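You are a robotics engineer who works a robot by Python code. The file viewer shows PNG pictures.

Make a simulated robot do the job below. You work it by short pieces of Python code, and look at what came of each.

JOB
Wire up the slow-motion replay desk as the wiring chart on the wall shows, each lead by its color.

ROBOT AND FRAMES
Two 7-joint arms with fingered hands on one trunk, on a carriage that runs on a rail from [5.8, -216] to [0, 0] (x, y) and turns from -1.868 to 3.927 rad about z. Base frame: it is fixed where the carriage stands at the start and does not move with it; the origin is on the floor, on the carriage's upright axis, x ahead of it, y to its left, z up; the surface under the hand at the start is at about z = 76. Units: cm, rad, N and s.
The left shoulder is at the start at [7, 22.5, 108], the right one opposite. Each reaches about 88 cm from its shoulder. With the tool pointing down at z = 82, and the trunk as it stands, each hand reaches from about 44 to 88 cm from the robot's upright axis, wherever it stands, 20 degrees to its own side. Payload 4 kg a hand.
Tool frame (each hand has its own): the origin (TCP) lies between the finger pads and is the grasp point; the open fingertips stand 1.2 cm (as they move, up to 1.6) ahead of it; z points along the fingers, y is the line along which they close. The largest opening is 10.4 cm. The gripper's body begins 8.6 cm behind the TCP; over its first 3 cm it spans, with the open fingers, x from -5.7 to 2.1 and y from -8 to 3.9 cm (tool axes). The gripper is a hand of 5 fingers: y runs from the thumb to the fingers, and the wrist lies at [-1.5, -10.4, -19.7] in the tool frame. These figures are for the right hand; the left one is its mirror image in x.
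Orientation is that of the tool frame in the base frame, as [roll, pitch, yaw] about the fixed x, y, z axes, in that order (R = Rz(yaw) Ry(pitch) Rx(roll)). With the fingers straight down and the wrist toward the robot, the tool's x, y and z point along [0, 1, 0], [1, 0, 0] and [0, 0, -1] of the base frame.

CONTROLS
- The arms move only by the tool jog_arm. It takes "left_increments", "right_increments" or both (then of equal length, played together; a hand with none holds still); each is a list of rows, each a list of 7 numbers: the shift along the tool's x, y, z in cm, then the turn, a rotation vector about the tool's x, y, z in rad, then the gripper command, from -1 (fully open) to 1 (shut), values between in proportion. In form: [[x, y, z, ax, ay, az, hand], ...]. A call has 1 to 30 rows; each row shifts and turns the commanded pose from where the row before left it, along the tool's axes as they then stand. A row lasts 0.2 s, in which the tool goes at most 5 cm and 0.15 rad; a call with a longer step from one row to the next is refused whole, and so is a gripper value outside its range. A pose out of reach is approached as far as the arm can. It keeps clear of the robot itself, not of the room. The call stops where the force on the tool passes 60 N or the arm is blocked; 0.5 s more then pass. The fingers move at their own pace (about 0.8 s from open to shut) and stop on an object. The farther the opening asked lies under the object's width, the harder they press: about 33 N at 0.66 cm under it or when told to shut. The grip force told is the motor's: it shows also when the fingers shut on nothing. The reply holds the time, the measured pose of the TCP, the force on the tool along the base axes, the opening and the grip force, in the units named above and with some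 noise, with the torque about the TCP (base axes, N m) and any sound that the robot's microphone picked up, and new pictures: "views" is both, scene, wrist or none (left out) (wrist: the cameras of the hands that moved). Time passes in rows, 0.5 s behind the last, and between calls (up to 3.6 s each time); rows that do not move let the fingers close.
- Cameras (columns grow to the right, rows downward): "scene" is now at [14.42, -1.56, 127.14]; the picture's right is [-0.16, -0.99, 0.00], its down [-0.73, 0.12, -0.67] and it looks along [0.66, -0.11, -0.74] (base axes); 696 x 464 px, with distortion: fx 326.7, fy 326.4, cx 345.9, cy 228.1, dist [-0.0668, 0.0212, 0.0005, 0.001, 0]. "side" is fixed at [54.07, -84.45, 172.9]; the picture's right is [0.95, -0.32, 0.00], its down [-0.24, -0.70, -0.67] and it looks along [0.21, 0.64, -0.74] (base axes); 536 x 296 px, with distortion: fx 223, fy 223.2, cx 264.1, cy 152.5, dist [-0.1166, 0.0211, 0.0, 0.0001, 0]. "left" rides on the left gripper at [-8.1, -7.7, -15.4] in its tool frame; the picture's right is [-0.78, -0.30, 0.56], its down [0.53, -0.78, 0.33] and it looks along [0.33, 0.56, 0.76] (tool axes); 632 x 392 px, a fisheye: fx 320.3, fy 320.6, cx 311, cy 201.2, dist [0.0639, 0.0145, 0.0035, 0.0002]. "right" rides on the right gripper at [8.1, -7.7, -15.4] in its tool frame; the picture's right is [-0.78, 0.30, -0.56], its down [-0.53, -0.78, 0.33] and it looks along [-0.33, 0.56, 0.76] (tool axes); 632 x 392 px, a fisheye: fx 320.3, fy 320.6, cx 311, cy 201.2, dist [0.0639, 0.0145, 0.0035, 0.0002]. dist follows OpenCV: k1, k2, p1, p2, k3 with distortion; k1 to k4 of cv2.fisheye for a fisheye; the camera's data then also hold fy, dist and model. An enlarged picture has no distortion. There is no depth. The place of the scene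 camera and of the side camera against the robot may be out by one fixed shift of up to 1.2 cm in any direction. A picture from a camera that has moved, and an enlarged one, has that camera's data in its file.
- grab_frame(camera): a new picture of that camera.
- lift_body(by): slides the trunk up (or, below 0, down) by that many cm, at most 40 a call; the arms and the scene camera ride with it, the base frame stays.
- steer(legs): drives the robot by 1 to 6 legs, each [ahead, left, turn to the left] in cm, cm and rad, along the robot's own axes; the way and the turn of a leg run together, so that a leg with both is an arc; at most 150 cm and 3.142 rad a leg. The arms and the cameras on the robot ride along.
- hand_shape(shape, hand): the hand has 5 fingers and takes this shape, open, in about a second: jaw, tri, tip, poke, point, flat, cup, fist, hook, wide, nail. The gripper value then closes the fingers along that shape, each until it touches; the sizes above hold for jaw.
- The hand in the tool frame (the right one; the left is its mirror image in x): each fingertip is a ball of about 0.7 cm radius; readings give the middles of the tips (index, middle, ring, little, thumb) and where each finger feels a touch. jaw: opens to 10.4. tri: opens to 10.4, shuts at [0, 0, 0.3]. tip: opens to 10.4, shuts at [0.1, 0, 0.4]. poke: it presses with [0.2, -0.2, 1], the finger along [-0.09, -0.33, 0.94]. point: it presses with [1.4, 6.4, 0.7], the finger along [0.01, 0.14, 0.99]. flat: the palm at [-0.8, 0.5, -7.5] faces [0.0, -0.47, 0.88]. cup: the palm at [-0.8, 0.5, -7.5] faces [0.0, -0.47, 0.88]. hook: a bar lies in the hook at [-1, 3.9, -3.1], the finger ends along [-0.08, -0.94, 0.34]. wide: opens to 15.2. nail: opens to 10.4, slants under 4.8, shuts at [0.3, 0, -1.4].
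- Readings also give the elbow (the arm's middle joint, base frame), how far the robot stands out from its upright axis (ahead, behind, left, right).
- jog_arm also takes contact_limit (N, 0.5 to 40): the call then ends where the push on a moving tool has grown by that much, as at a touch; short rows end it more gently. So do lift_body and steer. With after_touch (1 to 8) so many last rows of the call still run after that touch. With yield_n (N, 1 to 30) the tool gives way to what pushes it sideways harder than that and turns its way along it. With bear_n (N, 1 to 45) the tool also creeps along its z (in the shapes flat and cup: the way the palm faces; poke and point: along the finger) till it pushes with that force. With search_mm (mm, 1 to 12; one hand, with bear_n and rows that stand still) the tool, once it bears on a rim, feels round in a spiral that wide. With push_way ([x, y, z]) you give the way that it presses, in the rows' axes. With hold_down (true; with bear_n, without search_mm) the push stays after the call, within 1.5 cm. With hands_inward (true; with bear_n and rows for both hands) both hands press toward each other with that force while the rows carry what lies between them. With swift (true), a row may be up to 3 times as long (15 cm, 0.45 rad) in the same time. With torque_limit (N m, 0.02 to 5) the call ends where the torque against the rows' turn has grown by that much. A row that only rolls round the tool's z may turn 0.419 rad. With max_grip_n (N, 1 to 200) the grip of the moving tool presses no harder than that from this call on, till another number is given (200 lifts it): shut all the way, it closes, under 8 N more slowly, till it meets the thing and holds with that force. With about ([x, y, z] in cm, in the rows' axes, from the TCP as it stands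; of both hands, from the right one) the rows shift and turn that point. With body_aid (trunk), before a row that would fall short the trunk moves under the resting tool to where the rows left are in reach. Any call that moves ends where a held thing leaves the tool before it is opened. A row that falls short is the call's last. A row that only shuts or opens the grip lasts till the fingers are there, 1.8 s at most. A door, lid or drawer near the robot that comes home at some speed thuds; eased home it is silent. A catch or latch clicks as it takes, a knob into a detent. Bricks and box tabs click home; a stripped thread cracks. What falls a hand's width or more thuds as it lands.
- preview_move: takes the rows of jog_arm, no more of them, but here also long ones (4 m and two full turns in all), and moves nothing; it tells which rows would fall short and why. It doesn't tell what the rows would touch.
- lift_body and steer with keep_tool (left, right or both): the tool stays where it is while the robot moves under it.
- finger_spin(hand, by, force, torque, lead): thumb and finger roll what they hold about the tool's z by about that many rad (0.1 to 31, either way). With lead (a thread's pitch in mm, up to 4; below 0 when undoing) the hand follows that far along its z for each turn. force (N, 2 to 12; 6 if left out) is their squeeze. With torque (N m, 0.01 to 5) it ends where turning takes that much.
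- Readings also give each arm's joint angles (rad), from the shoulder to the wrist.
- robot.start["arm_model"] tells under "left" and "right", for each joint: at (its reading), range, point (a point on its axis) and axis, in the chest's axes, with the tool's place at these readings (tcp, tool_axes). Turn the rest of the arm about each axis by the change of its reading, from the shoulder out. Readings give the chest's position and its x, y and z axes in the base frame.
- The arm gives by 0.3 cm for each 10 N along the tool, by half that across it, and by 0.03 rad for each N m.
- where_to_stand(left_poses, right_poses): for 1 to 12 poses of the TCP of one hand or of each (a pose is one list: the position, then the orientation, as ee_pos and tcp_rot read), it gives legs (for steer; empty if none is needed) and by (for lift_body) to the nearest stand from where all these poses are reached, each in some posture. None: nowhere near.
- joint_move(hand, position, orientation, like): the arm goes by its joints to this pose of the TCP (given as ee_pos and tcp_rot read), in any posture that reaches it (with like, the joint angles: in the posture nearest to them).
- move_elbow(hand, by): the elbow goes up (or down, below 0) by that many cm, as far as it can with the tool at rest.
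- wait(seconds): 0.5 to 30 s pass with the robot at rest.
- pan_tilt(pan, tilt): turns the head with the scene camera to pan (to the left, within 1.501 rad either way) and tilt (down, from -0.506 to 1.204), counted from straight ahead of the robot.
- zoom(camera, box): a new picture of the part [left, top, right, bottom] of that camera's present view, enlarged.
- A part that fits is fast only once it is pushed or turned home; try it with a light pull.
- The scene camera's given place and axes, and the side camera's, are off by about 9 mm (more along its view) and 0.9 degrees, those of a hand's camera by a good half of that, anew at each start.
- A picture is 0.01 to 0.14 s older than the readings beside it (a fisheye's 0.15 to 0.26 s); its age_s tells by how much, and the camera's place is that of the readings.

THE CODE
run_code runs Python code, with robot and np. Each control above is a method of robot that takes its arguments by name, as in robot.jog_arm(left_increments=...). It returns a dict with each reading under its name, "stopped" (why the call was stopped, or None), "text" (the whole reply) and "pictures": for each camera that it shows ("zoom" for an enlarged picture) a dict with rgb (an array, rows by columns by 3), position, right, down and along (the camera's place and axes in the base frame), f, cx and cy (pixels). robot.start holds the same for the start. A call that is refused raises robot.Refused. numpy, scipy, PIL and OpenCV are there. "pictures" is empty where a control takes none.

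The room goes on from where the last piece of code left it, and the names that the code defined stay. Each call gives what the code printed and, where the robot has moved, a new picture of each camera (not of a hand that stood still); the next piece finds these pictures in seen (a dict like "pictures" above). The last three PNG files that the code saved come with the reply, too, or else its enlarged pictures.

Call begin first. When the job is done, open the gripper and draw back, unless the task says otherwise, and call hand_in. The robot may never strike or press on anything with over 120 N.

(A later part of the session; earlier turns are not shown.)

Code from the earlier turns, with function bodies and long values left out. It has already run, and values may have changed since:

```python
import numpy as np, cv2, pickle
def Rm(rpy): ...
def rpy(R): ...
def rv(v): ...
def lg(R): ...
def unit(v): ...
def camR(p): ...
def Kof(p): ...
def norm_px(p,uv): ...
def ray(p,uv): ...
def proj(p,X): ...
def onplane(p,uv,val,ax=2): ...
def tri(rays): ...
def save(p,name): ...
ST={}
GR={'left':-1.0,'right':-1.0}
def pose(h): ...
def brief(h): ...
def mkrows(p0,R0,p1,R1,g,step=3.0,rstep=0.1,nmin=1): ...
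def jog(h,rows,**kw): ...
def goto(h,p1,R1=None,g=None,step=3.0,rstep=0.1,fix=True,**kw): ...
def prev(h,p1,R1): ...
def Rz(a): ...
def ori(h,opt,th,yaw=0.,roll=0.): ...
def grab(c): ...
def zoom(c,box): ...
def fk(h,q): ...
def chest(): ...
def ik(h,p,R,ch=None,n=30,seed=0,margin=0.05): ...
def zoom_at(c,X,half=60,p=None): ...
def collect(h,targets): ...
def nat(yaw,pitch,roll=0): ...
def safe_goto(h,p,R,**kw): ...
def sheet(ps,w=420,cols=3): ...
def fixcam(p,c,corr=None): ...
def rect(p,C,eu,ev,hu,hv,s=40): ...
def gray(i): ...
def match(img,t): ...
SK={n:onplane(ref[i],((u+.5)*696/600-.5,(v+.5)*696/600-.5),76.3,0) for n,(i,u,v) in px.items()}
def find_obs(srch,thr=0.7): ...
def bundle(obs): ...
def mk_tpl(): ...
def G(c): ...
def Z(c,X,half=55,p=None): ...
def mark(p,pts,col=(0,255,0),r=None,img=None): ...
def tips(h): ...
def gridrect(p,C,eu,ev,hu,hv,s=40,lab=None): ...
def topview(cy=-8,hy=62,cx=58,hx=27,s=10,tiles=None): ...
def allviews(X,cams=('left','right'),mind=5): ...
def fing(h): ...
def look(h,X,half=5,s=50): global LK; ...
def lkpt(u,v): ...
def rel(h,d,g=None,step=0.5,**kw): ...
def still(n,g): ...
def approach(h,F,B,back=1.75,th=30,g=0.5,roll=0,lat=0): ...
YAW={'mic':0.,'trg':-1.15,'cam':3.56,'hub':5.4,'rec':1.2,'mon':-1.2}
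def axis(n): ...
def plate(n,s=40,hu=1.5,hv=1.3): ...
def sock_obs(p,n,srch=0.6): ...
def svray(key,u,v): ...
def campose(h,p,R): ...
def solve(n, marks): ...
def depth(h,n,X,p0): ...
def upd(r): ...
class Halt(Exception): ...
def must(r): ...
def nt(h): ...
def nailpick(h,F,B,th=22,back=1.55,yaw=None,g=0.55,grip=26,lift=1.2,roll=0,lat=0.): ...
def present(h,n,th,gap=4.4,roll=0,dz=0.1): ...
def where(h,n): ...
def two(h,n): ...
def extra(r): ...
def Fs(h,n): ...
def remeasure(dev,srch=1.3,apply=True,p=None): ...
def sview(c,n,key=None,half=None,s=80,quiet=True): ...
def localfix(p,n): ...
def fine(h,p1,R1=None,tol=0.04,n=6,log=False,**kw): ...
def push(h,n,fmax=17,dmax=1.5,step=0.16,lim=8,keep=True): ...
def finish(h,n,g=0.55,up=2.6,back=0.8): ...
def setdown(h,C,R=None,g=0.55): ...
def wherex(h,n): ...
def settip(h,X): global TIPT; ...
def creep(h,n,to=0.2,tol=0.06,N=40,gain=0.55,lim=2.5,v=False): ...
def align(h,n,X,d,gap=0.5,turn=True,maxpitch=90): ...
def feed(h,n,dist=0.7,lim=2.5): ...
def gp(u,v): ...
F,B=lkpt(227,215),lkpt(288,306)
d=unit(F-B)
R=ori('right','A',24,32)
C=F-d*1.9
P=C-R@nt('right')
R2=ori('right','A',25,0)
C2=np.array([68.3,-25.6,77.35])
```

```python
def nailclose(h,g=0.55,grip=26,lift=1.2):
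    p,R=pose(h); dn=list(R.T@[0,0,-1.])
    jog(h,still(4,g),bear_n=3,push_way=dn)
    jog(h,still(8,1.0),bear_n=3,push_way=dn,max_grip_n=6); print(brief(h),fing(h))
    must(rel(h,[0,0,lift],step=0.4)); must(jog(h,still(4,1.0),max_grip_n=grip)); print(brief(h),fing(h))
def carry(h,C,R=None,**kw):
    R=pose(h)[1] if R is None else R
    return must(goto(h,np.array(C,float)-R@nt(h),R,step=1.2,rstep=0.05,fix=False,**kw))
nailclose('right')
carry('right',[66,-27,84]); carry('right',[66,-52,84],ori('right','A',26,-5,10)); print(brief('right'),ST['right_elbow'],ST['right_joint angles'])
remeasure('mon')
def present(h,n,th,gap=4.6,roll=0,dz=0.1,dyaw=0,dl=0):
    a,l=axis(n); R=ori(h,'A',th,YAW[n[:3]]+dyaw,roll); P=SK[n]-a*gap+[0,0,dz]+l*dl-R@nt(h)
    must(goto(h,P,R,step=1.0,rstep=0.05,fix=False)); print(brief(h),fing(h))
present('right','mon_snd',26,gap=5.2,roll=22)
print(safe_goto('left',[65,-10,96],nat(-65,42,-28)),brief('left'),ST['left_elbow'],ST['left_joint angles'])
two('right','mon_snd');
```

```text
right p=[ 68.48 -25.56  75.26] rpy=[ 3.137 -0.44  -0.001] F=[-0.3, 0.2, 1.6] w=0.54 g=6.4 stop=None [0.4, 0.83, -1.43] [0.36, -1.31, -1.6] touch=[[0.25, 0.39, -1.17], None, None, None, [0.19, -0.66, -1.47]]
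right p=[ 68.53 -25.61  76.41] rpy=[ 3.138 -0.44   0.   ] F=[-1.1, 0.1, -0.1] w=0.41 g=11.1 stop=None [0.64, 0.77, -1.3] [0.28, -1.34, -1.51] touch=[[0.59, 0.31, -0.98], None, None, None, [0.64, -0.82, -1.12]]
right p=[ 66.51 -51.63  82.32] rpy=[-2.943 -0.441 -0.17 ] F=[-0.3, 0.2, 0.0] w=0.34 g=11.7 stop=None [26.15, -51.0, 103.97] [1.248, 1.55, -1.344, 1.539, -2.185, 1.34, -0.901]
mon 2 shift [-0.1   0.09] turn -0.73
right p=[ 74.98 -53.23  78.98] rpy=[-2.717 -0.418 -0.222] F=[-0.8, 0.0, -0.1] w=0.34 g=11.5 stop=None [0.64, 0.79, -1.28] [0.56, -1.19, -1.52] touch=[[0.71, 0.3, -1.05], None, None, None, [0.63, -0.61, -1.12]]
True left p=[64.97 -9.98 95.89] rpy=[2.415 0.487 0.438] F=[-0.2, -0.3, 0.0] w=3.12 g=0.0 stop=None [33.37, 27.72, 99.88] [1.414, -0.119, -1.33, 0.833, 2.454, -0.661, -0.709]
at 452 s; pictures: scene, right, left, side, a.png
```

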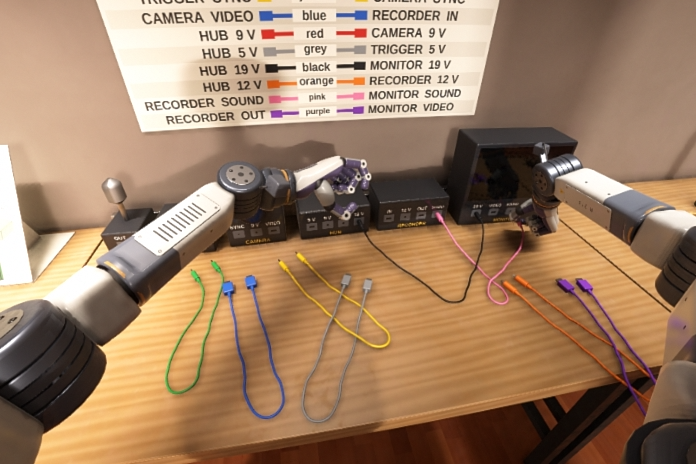

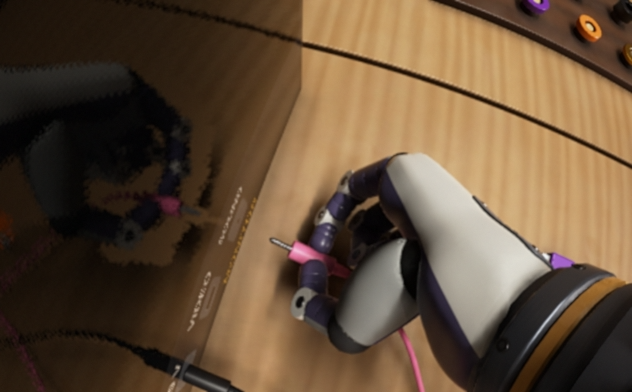

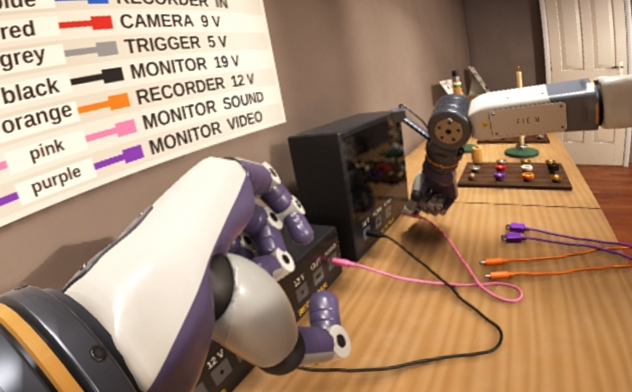

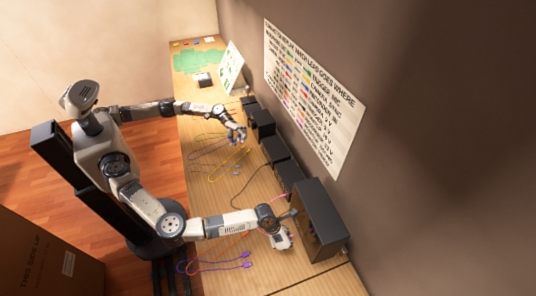

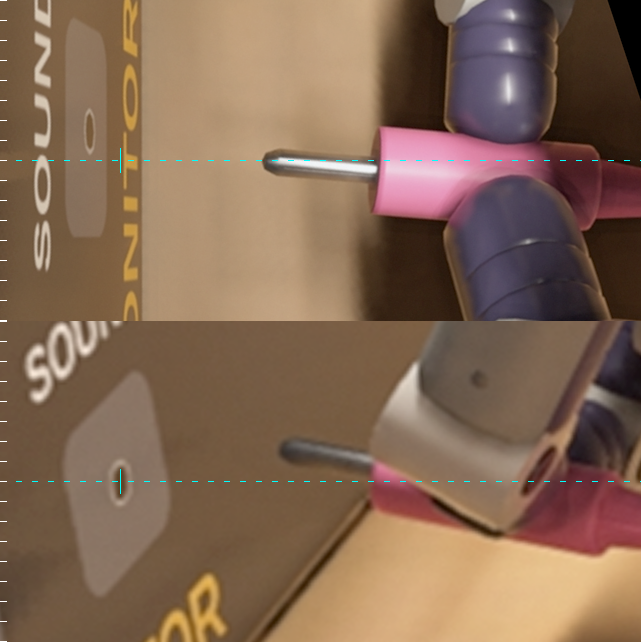

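```python
def align(h,n,X,d,gap=0.45,turn=True,maxpitch=90,addpitch=0):
    a,l=axis(n); p,R=pose(h)
    w=np.cross(d,a)*float(turn); wl=w@l
    w=w+l*(np.clip(wl,-np.radians(maxpitch),np.radians(maxpitch))-wl-np.radians(addpitch))
    Rc=rv(w); p1=SK[n]-a*gap-Rc@(X-p); settip(h,X)
    must(jog(h,mkrows(p,R,p1,Rc@R,GR[h],0.5,0.035),contact_limit=5)); print(where(h,n),brief(h))
X,d=solve('mon_snd',{'right':((90,131),(263,160),(640,191)),'left':((120,161),(279,129),(640,198))})
align('right','mon_snd',X,d,0.45,maxpitch=0,addpitch=1.5)
two('right','mon_snd');
p,R=pose('right'); save(Z('left',p+R@[8.3,-8.2,-16.2],53),'b.png')
```

```text
tip along -2.22 left 0.37 up 0.62 | yaw -4.2 pitch 10.0 res [0.01 0.01]
[-0.36 -0.1  -0.  ] right p=[ 77.08 -53.91  78.31] rpy=[-2.714 -0.449 -0.148] F=[-0.6, -0.6, 1.2] w=0.34 g=12.5 stop=None
at 453 s; pictures: scene, right, side, a.png, b.png
```

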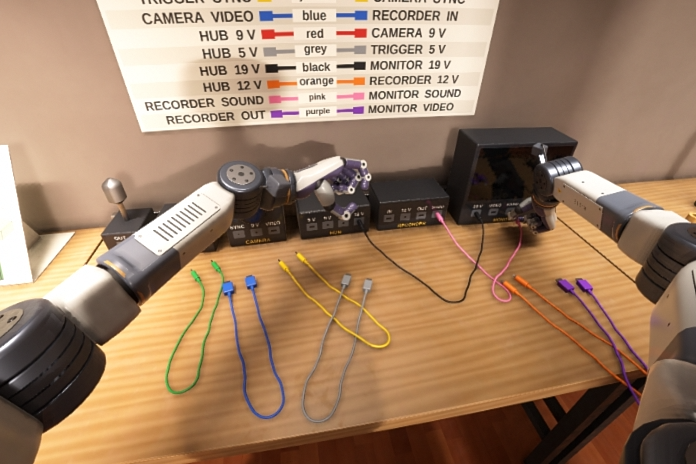

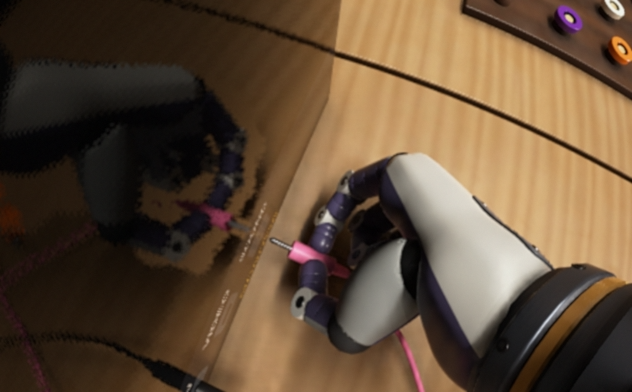

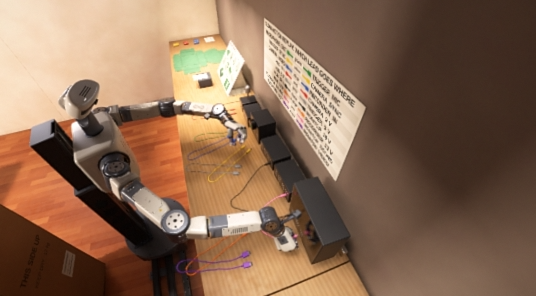

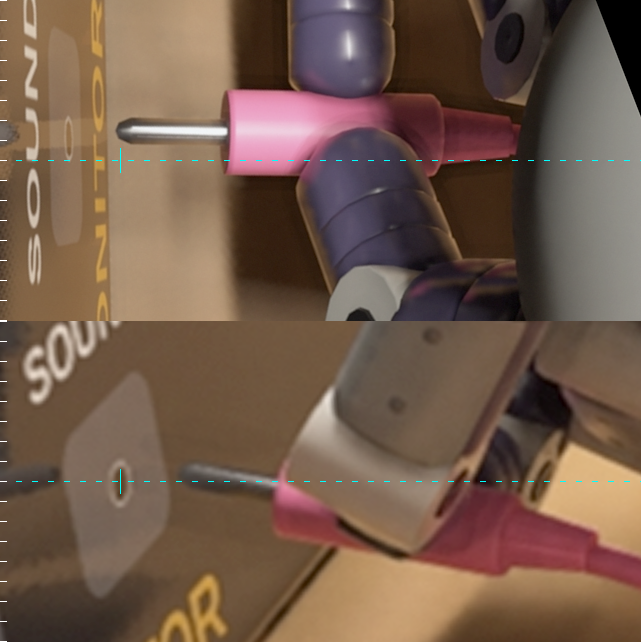

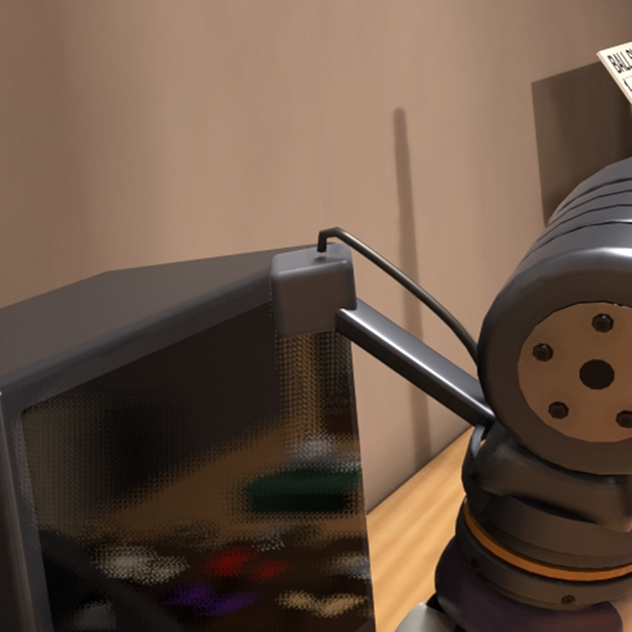

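```python
X,d=solve('mon_snd',{'right':((68,138),(116,130),(518,137)),'left':((120,161),(180,150),(595,230))})
def nudge(h,n,X,adv=0.):
    a,l=axis(n); e=X-SK[n]; settip(h,X); rel(h,-(e-a*(e@a))+a*adv)
nudge('right','mon_snd',X,0.3)
rel('right',[0,0,-0.03])
feed('right','mon_snd',0.65)
two('right','mon_snd');
```

```text
tip along -0.66 left -0.10 up 0.12 | yaw -0.5 pitch 12.2 res [0.06 0.06]
feed [-0.28 -0.18  0.18] [-0.5 -0.2  0. ] 0.23 16.8 stopped in row 7 (right hand): the force on the tool changed by as much as was asked; the
at 456 s; pictures: scene, right, side, a.png
```

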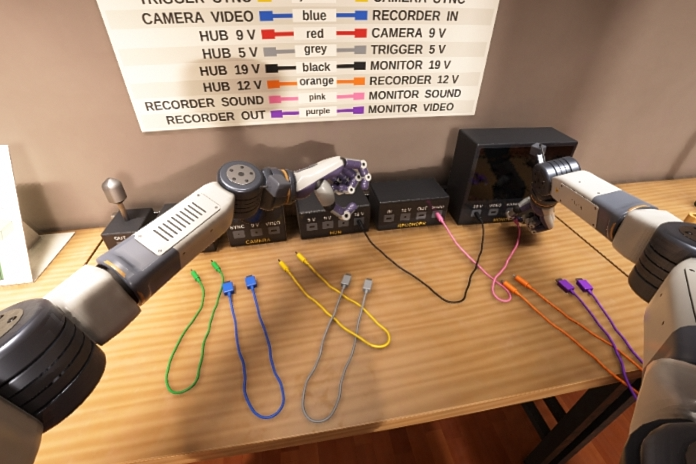

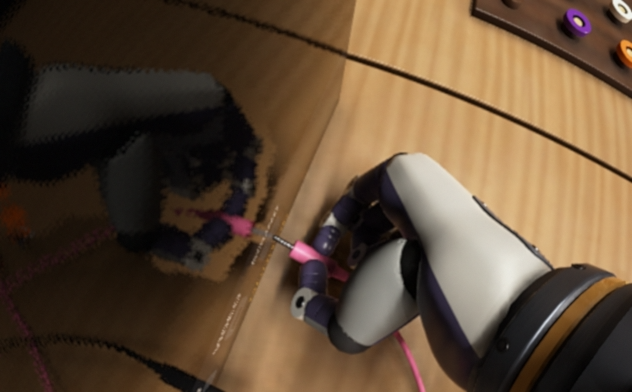

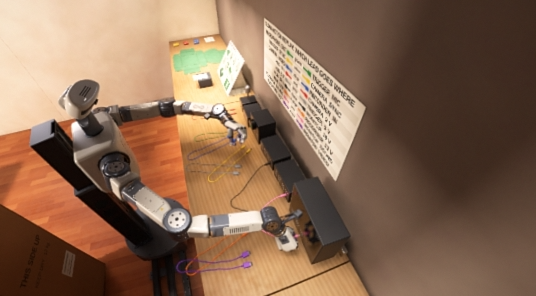

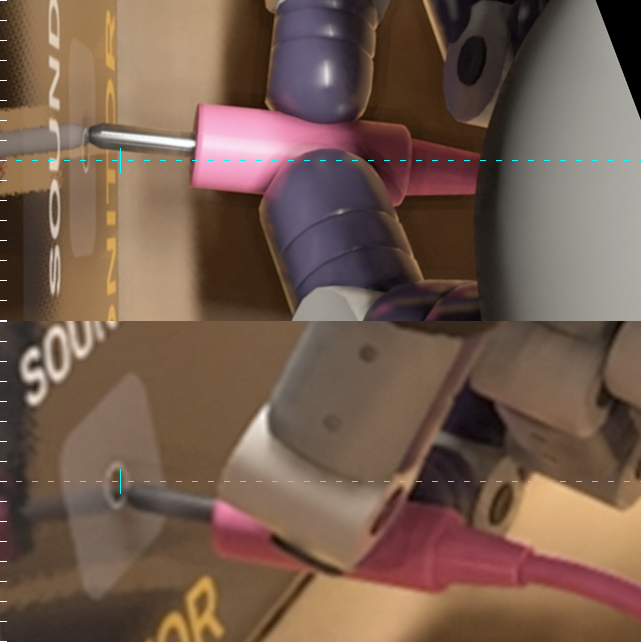

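```python
X,d=solve('mon_snd',{'right':((86,150),(89,135),(478,170)),'left':((117,164),(127,171),(530,245))})
a,l=axis('mon_snd'); settip('right',X); rel('right',-a*0.25)
align('right','mon_snd',X-a*0.25,d,0.3,maxpitch=0)
two('right','mon_snd');
```

```text
tip along -0.01 left -0.20 up -0.19 | yaw -4.7 pitch 9.3 res [0. 0.]
[-0.31  0.02 -0.01] right p=[ 77.17 -53.78  78.45] rpy=[-2.713 -0.45  -0.065] F=[1.2, 0.2, -0.5] w=0.25 g=12.0 stop=None
at 457 s; pictures: scene, right, side, a.png
```

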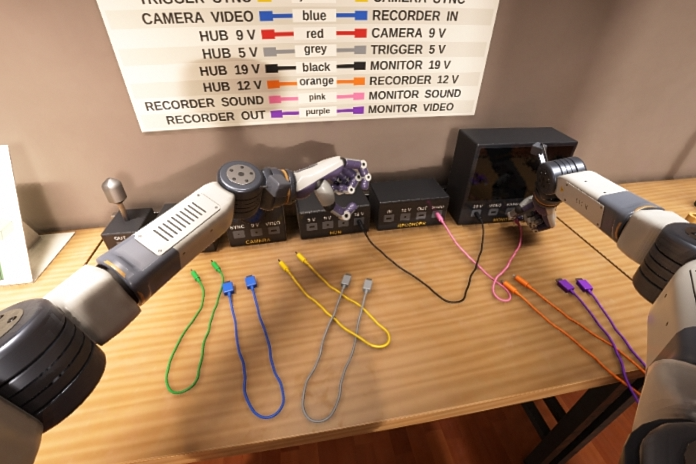

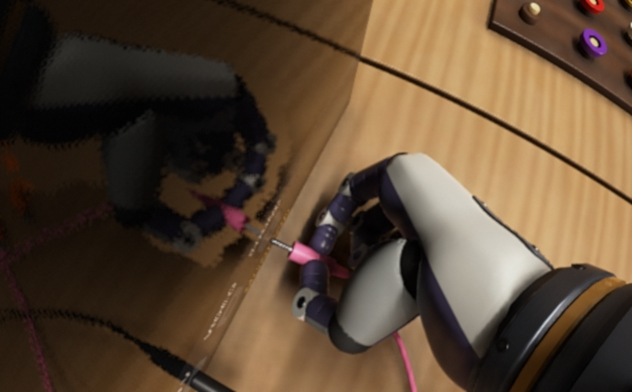

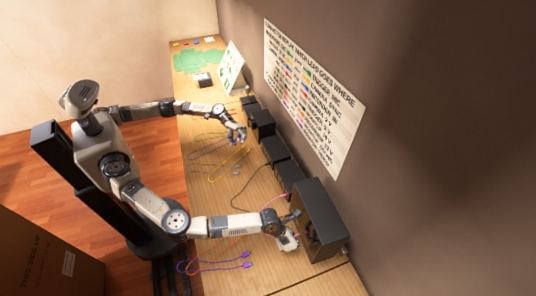

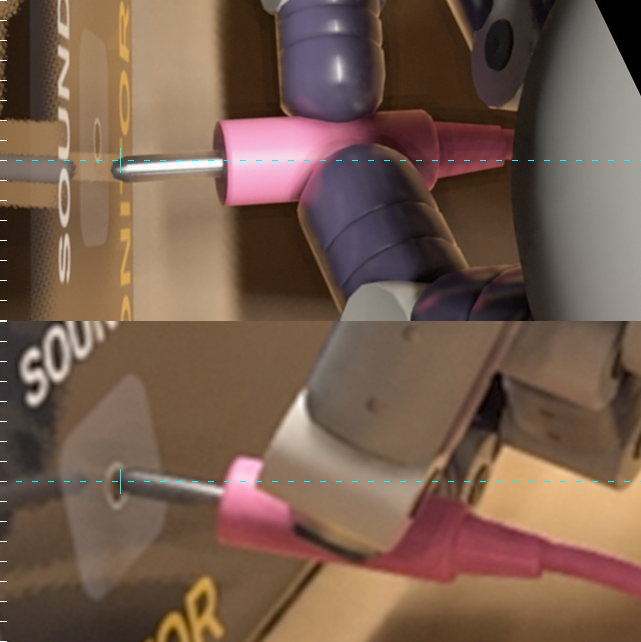

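```python
X,d=solve('mon_snd',{'right':((97,139),(111,170),(513,145)),'left':((117,164),(122,157),(542,237))})
align('right','mon_snd',X,d,0.25,maxpitch=0)
two('right','mon_snd');
```

```text
tip along -0.24 left 0.39 up 0.29 | yaw 3.9 pitch 14.5 res [0.03 0.03]
[-0.29  0.06  0.  ] right p=[ 77.1  -53.92  78.16] rpy=[-2.714 -0.453 -0.138] F=[0.3, -0.1, 1.2] w=0.25 g=11.9 stop=None
at 458 s; pictures: scene, right, side, a.png
```

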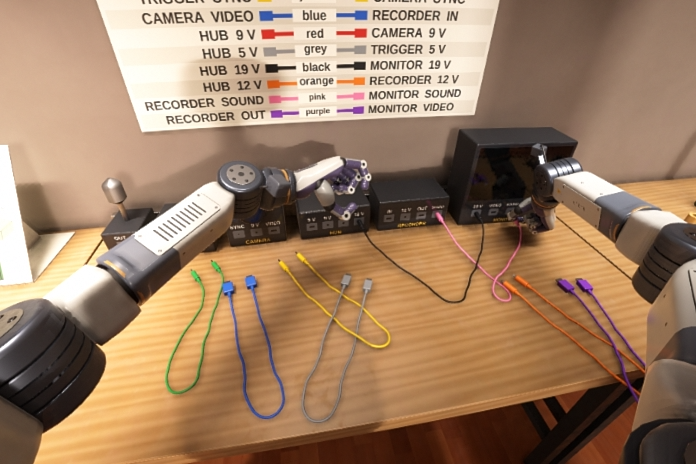

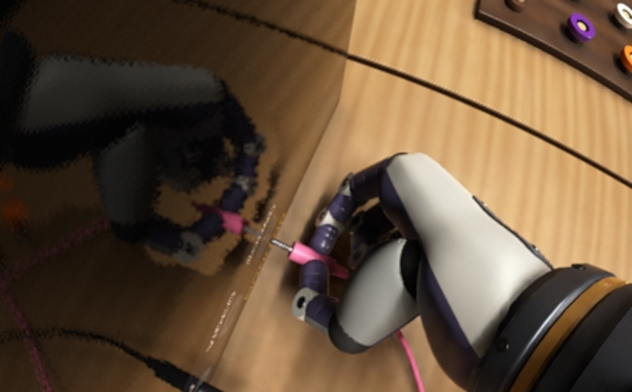

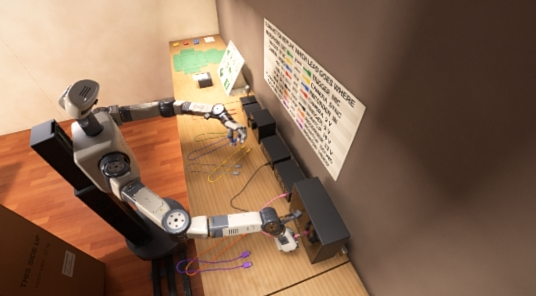

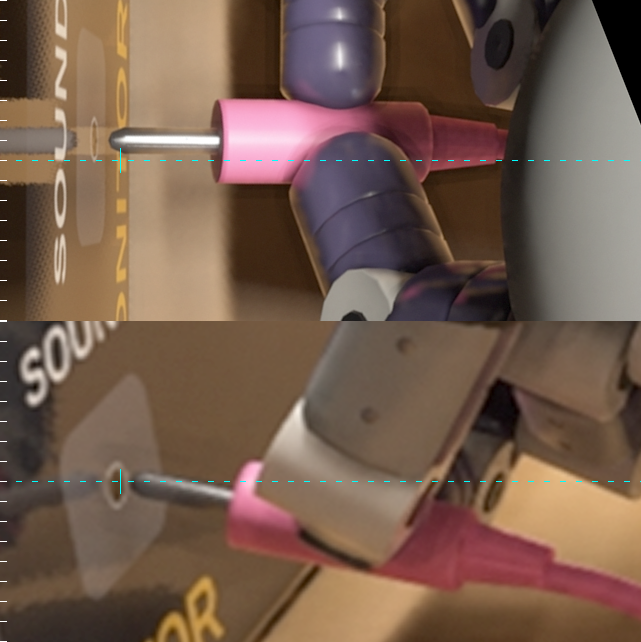

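```python
X,d=solve('mon_snd',{'right':((94,139),(110,139),(505,144)),'left':((117,164),(133,159),(552,250))})
settip('right',X)
r=rel('right',a*0.4+[0,0,-0.02],step=0.06,contact_limit=4); print(where('right','mon_snd'),Fs('right','mon_snd'),brief('right'))
im=sview('left','mon_snd')
if not r['stopped']:
    r=rel('right',a*0.2+[0,0,0.15],step=0.05,contact_limit=4); print(where('right','mon_snd'),Fs('right','mon_snd'),brief('right'))
save(np.vstack([im,sview('right','mon_snd'),sview('left','mon_snd')]),'a.png')
```

```text
tip along -0.21 left 0.00 up 0.07 | yaw -0.2 pitch 14.0 res [0. 0.]
[ 0.31 -0.18 -0.09] [-1.5  0.1  1.1] right p=[ 77.61 -54.12  78.  ] rpy=[-2.714 -0.453 -0.139] F=[-1.5, 0.2, 1.1] w=0.28 g=11.8 stop=None
[ 0.36 -0.05  0.29] [-2.1 -0.2  0. ] right p=[ 77.67 -53.99  78.38] rpy=[-2.714 -0.453 -0.139] F=[-2.1, -0.1, 0.0] w=0.27 g=23.8 stop=None
at 461 s; pictures: scene, right, side, a.png
```

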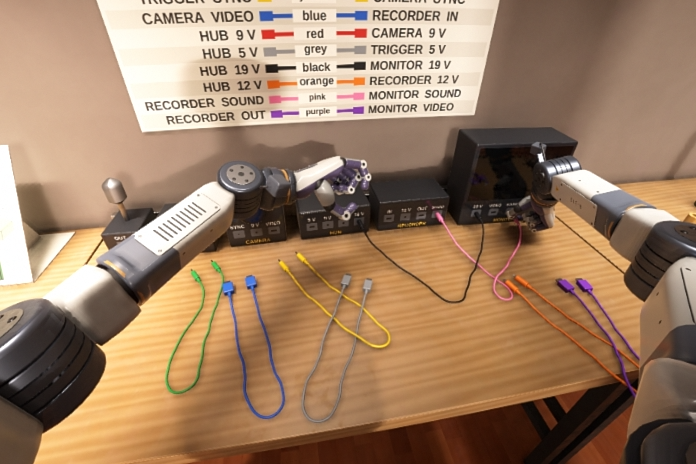

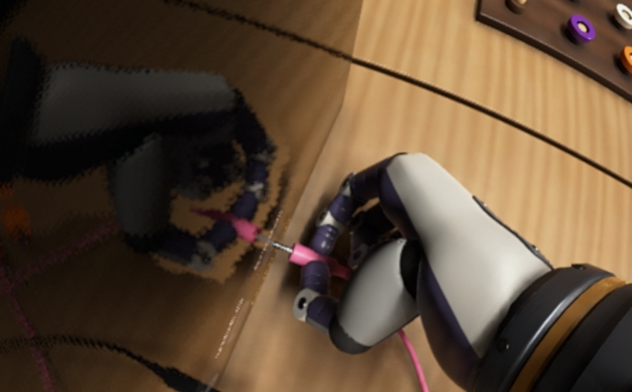

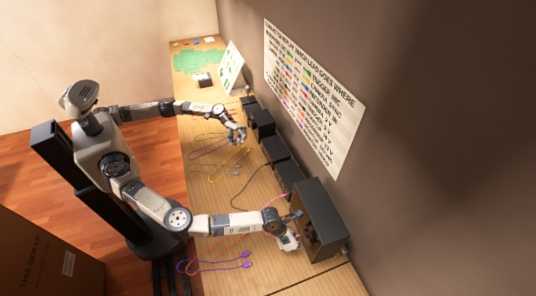

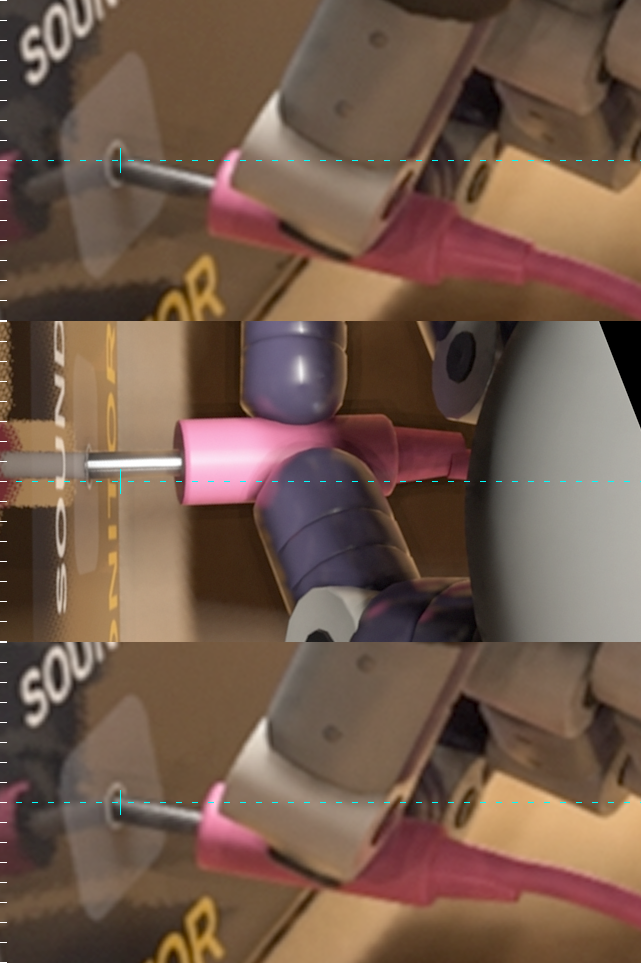

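```python
def pivot(h,n,adv,up,tilt=0,left=0,lim=5):
    a,l=axis(n); p,R=pose(h); c=p+R@nt(h); R1=rv(-l*np.radians(tilt))@R
    r=jog(h,mkrows(p,R,c+a*adv+l*left+[0,0,up]-R1@nt(h),R1,1.0,0.05,0.01)+still(2,1.0),contact_limit=lim); print(where(h,n),Fs(h,n),brief(h)); return r
pivot('right','mon_snd',0.2,0.25,1)
pivot('right','mon_snd',0.15,0.22,1)
two('right','mon_snd');
```

```text
[ 0.54 -0.16  0.46] [-3.3  1.3 -0.2] right p=[ 77.86 -54.12  78.53] rpy=[-2.718 -0.461 -0.133] F=[-3.3, 1.4, -0.2] w=0.14 g=25.9 stop=None
[ 0.55 -0.23  0.72] [-5.2  0.9 -2.6] right p=[ 77.91 -54.2   78.74] rpy=[-2.716 -0.48  -0.131] F=[-5.2, 1.1, -2.6] w=0.12 g=25.7 stop=None
at 465 s; pictures: scene, side, a.png
```

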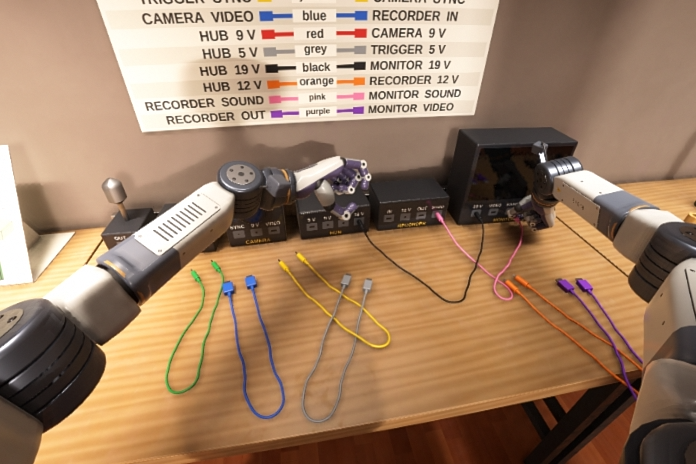

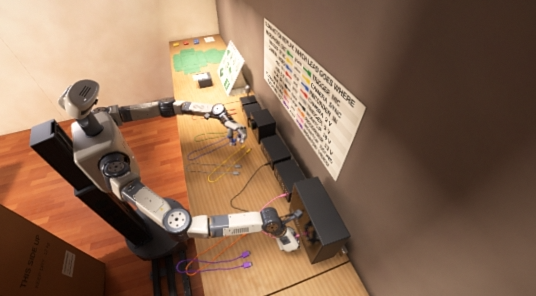

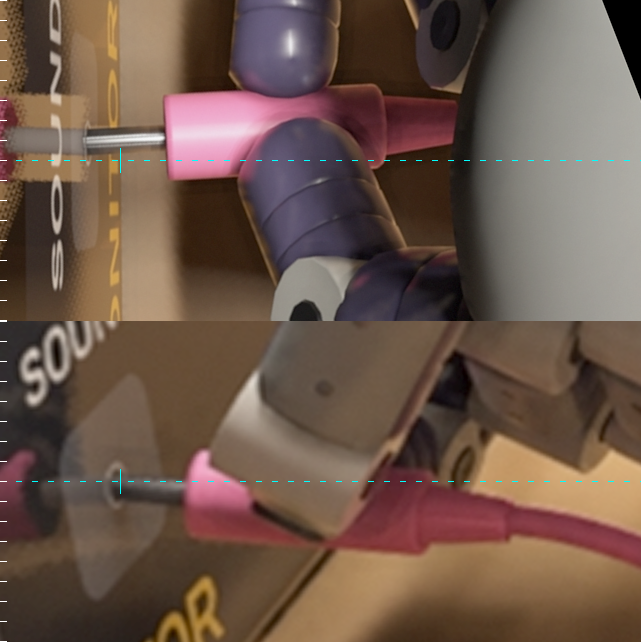

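```python
pivot('right','mon_snd',0.15,0.12,0,left=0.12)
pivot('right','mon_snd',0.2,0.06,0,left=0.03)
ok=push('right','mon_snd',dmax=2.1,fmax=15); print(ok,fing('right'))
two('right','mon_snd');
p,R=pose('right'); save(Z('left',p+R@[8.3,-8.2,-16.2],53),'b.png')
```

```text
[ 0.59 -0.15  0.68] [-6.4 -0.1 -2. ] right p=[ 77.95 -54.12  78.7 ] rpy=[-2.716 -0.479 -0.134] F=[-6.4, 0.1, -2.0] w=0.12 g=26.7 stop=None
[ 0.97 -0.2   0.83] [-5.7 -0.9 -1.8] right p=[ 78.33 -54.18  78.85] rpy=[-2.716 -0.479 -0.134] F=[-5.7, -0.7, -1.8] w=0.14 g=25.5 stop=None
   [ 0.9  -0.16  0.84] [-8.3  0.6 -1.4] 0.13 25.7 
   [ 1.02 -0.24  0.96] [-9.6  0.2 -1.2] 0.13 25.8 
   [ 1.3  -0.26  0.84] [-12.2  -0.3  -0.4] 0.13 25.3 
   [ 1.35 -0.3   0.87] [-14.    1.2  -1.4] 0.13 25.5 
   [ 1.38 -0.1   1.11] [-12.1   1.3  -0.9] 0.14 25.8 
   [ 1.48 -0.33  1.08] [-14.8   1.9  -1.4] 0.16 26.4 
   [ 1.71 -0.41  1.13] [-14.3   2.2  -0.2] 0.15 25.8 
   [ 1.76 -0.37  1.14] [-18.1   3.3  -0.5] 0.18 25.7 
False [0.33, 0.58, -1.35] [-0.11, -1.23, -1.55] touch=[[0.1, 0.23, -0.99], None, None, None, [-0.23, -0.79, -0.99]]
at 478 s; pictures: scene, right, side, a.png, b.png
```

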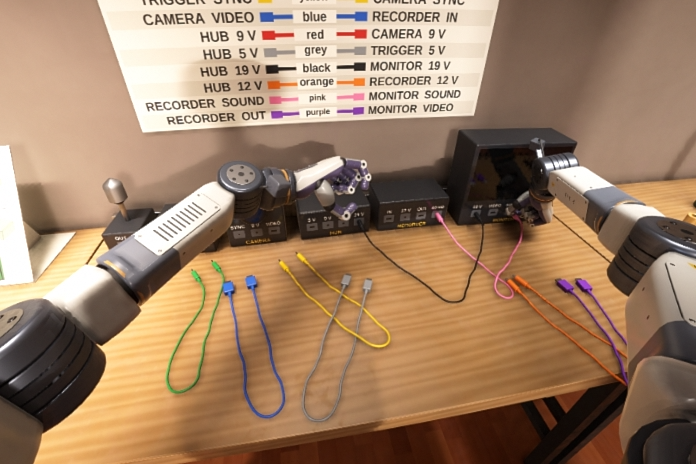

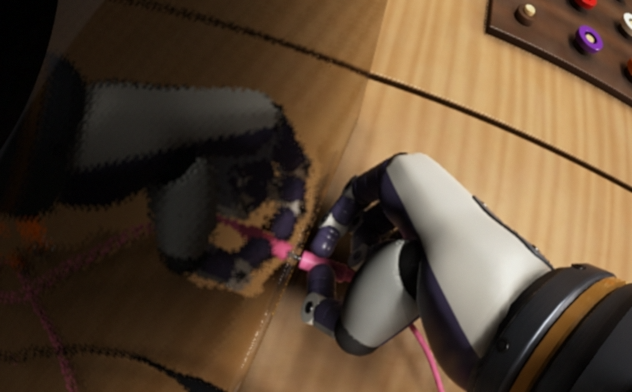

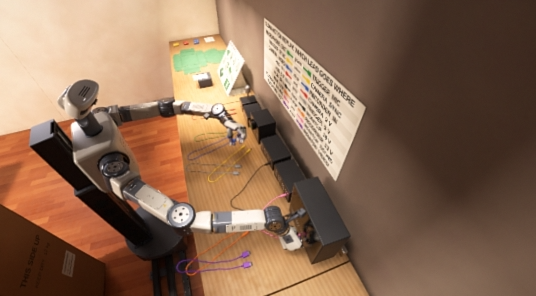

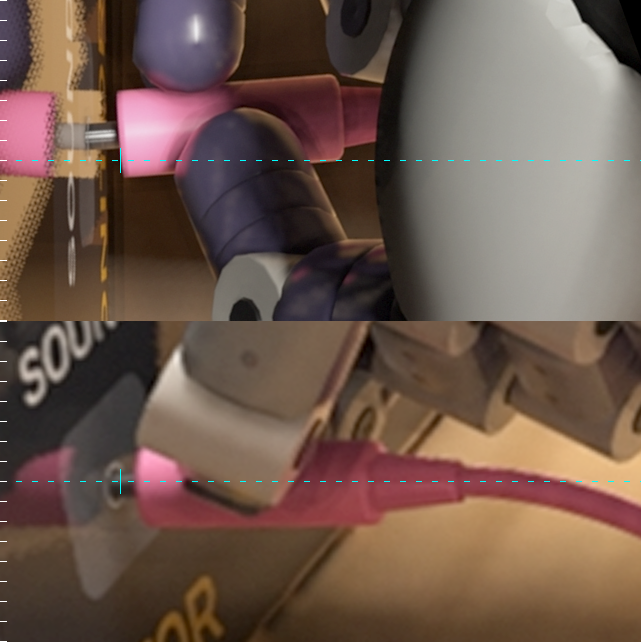

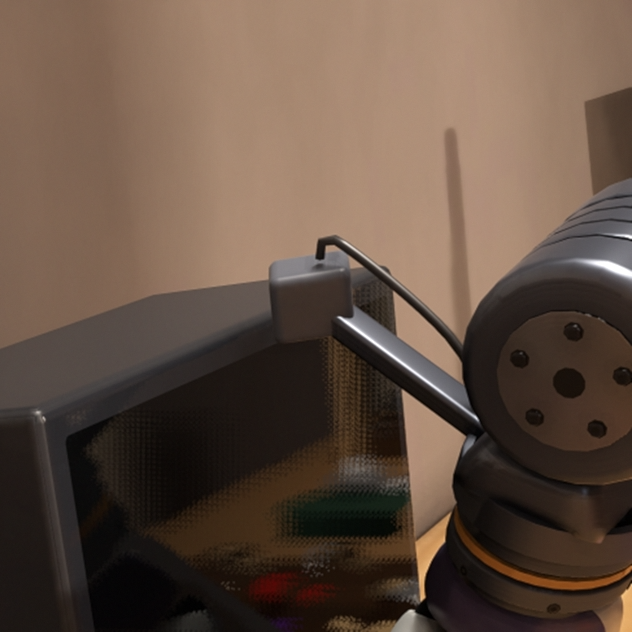

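```python
pivot('right','mon_snd',-0.25,0.0,0,left=0.3,lim=12)
pivot('right','mon_snd',0.0,0.0,0,left=0.1,lim=12)
im=sview('right','mon_snd')
ok=push('right','mon_snd',dmax=2.3,fmax=17); print(ok,fing('right'))
save(np.vstack([im,sview('right','mon_snd'),sview('left','mon_snd')]),'a.png')
```

```text
[ 1.83 -0.16  1.06] [-7.3 -0.7  0. ] right p=[ 79.19 -54.16  79.07] rpy=[-2.716 -0.482 -0.139] F=[-7.3, -0.5, 0.0] w=0.18 g=25.7 stop=None
[ 1.83 -0.13  1.06] [-6.7 -2.7  1.1] right p=[ 79.19 -54.13  79.07] rpy=[-2.716 -0.482 -0.139] F=[-6.8, -2.5, 1.1] w=0.19 g=25.9 stop=None
   [ 1.84 -0.15  1.05] [-9.5 -3.5  1. ] 0.19 26.0 
   [ 2.02 -0.1   1.11] [-8.7 -3.2 -0.1] 0.09 25.7 
   [ 2.32 -0.22  1.23] [-10.6  -1.6  -0.7] 0.09 26.1 heard: snap
True [0.35, 0.65, -1.4] [0.19, -1.26, -1.53] touch=[[0.15, 0.21, -0.91], None, None, None, [-0.02, -0.82, -0.84]]
at 485 s; pictures: scene, right, side, a.png
```

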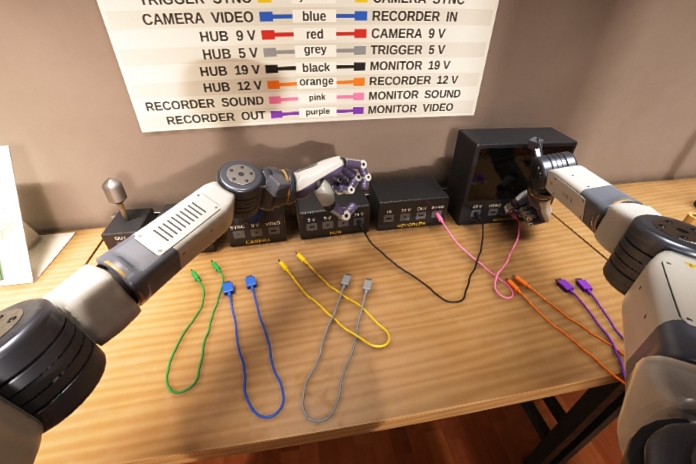

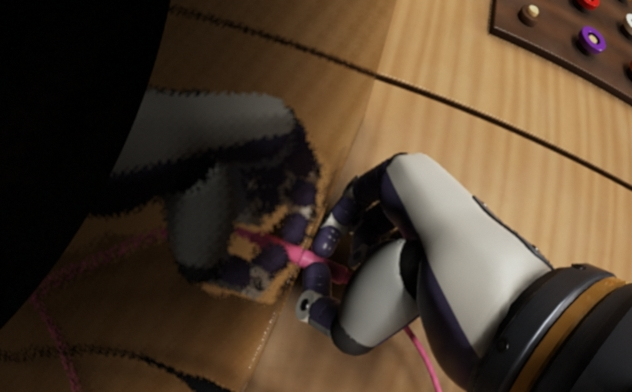

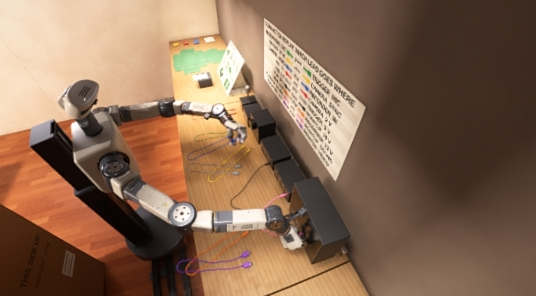

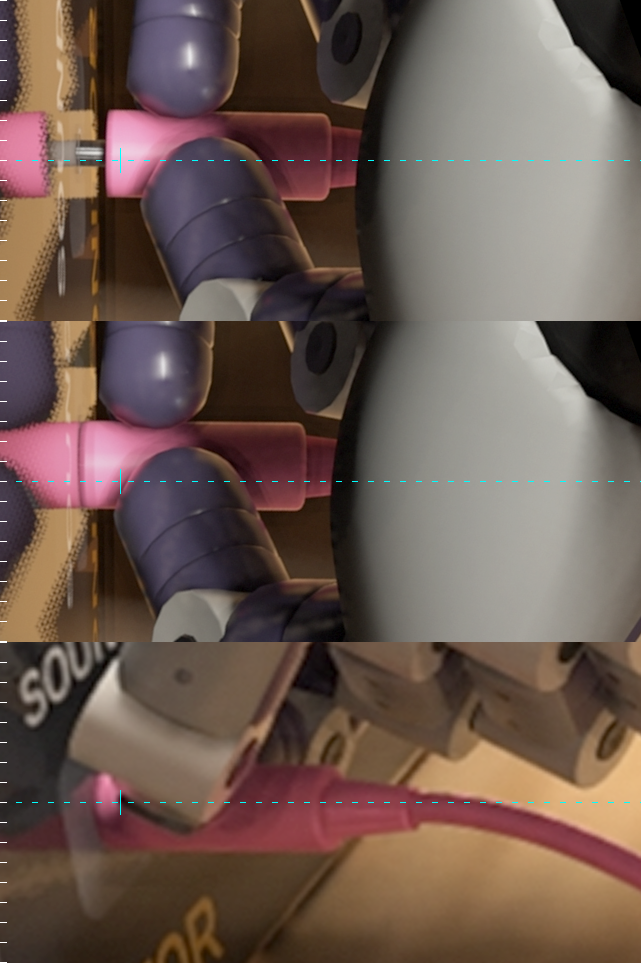

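```python
finish('right','mon_snd',back=2.2,up=2.4)
goto('right',[68,-52,86],ori('right','A',24,5),fix=False)
print(safe_goto('left',[65,2,97],nat(-65,42,-28)))
save(Z('left',SK['mon_vid'],53),'b.png')
goto('right',[54,-42,83],ori('right','A',22,15),fix=False); print(brief('right'),ST['right_elbow'],ST['right_joint angles'])
save(look('right',[57.5,-42.5,76.7],7,40),'a.png')
```

```text
pull test [ 2.17 -0.12  1.13] [ 5.3 -7.   0.7] 
right p=[ 79.45 -54.13  79.22] rpy=[-2.713 -0.483 -0.14 ] F=[-0.3, 0.7, 0.1] w=2.39 g=0.0 stop=None
True
right p=[ 54.22 -42.12  82.8 ] rpy=[ 3.136 -0.385  0.264] F=[0.3, 0.6, 0.4] w=2.39 g=0.1 stop=None [17.84, -52.97, 106.73] [1.22, 1.817, -1.407, 2.208, -2.361, 1.421, -0.86]
at 500 s; pictures: scene, right, left, side, b.png, a.png
```

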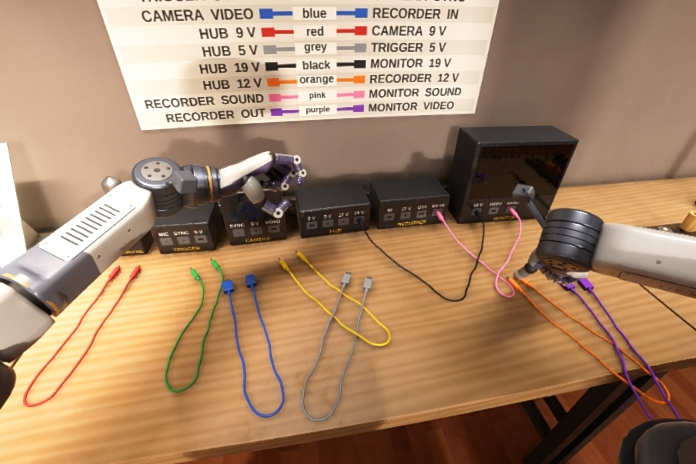

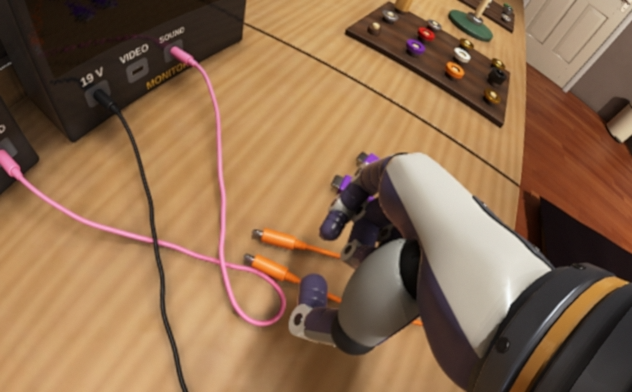

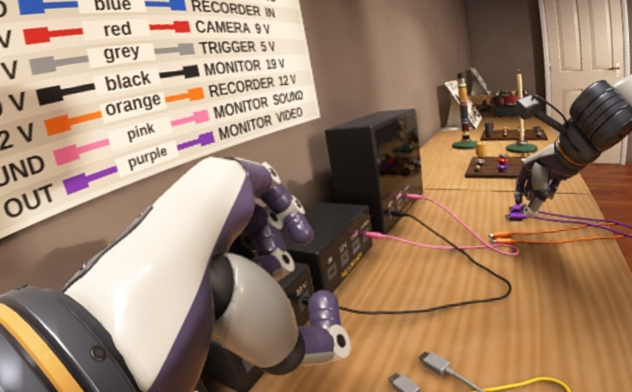

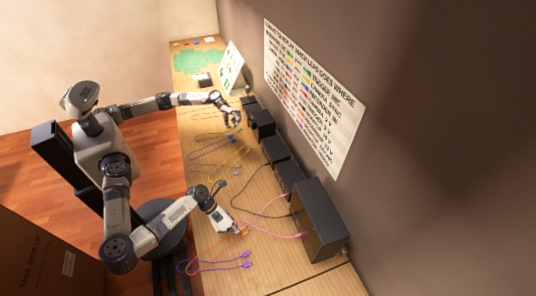

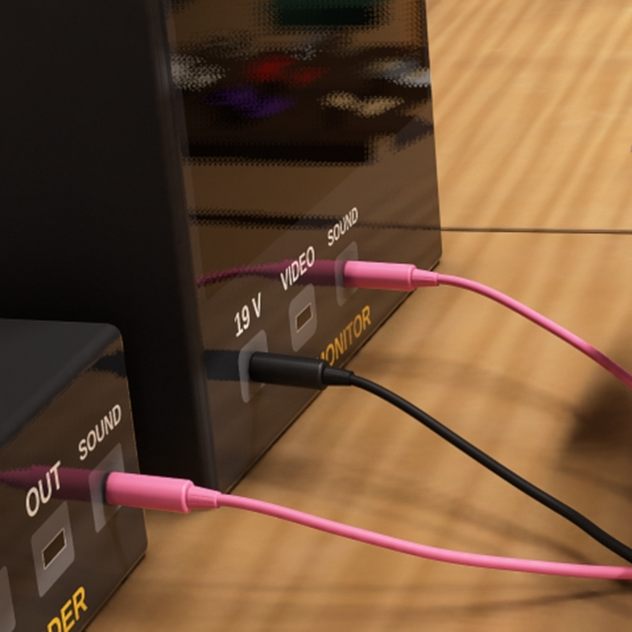

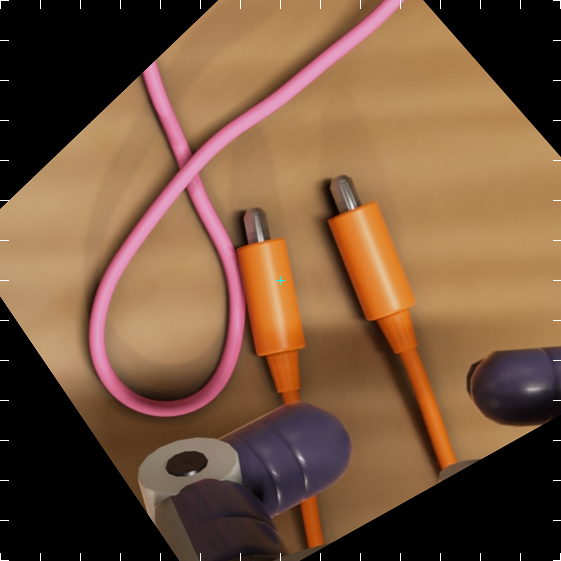

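```python
def shape(h,s,g=-1):
    upd(robot.hand_shape(shape=s,hand=h)); GR[h]=-1; jog(h,still(3,g))
def drag(h,C,D,R,steps=0.4):
    ft=np.array(ST[h+'_fingertips'][0]); C=np.array([C[0],C[1],77.8])
    must(goto(h,C+[0,0,1.5]-R@ft,R,fix=False)); must(goto(h,C-R@ft,R,step=0.6,fix=False,contact_limit=3))
    rel(h,[0,0,-1.2],step=0.1,contact_limit=2.0); print(tips(h)[0])
    dn=list(R.T@[0,0,-1.])
    for dd in D:
        p,R_=pose(h); r=jog(h,still(2,-1)+mkrows(p,R_,p+[dd[0],dd[1],0],R_,-1,steps),bear_n=2,push_way=dn); print(tips(h)[0],r['stopped'])
    rel(h,[0,0,5],step=1)
shape('right','poke'); Rp=ori('right','A',5,15)
goto('right',[48,-43.5,81],Rp,fix=False); print(brief('right'),ST['right_fingertips'][0],ST['right_elbow'])
save(look('right',[52,-43.5,76.32],4,50),'a.png')
```

```text
right p=[ 48.01 -43.55  81.04] rpy=[-3.136 -0.091  0.259] F=[-0.8, 0.9, 0.1] w=0.0 g=0.1 stop=None [0.15, 0.11, 0.3] [16.97, -53.12, 107.63]
at 504 s; pictures: scene, right, side, a.png
```

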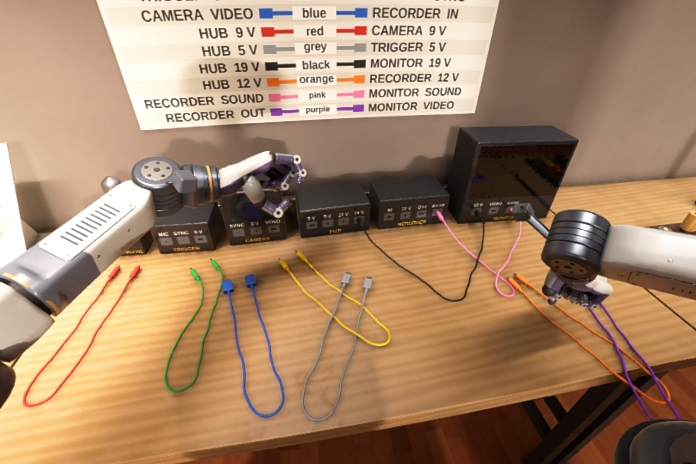

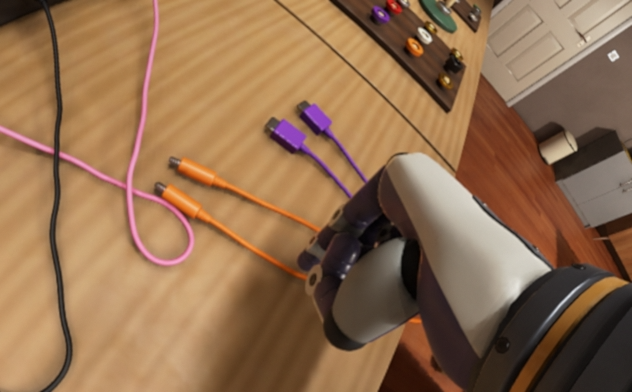

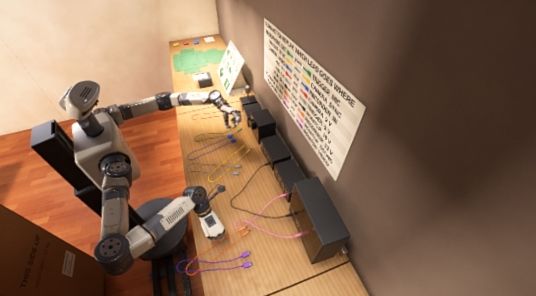

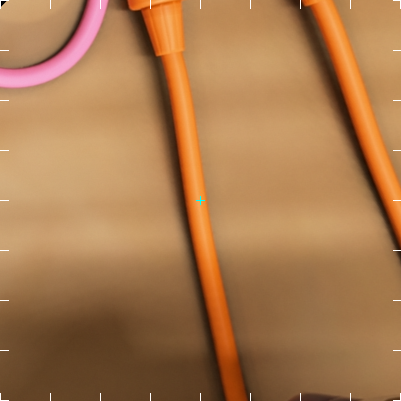

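```python
drag('right',lkpt(203,250),[(-5.3,1.5)],Rp)
shape('right','nail',0.55)
goto('right',[48,-41,82],ori('right','A',18,10),fix=False); print(brief('right'),ST['right_elbow'],ST['right_joint angles'])
save(look('right',[52,-41.5,76.7],7,40),'a.png')
```

```text
[ 50.839 -43.64   76.955]
[ 45.544 -42.232  77.063] None
right p=[ 48.08 -41.02  81.89] rpy=[-3.141 -0.32   0.175] F=[0.4, 0.0, -0.6] w=2.24 g=0.1 stop=None [16.1, -53.2, 108.4] [1.11, 1.888, -1.358, 2.363, -2.321, 1.522, -0.723]
at 517 s; pictures: scene, right, side, a.png
```

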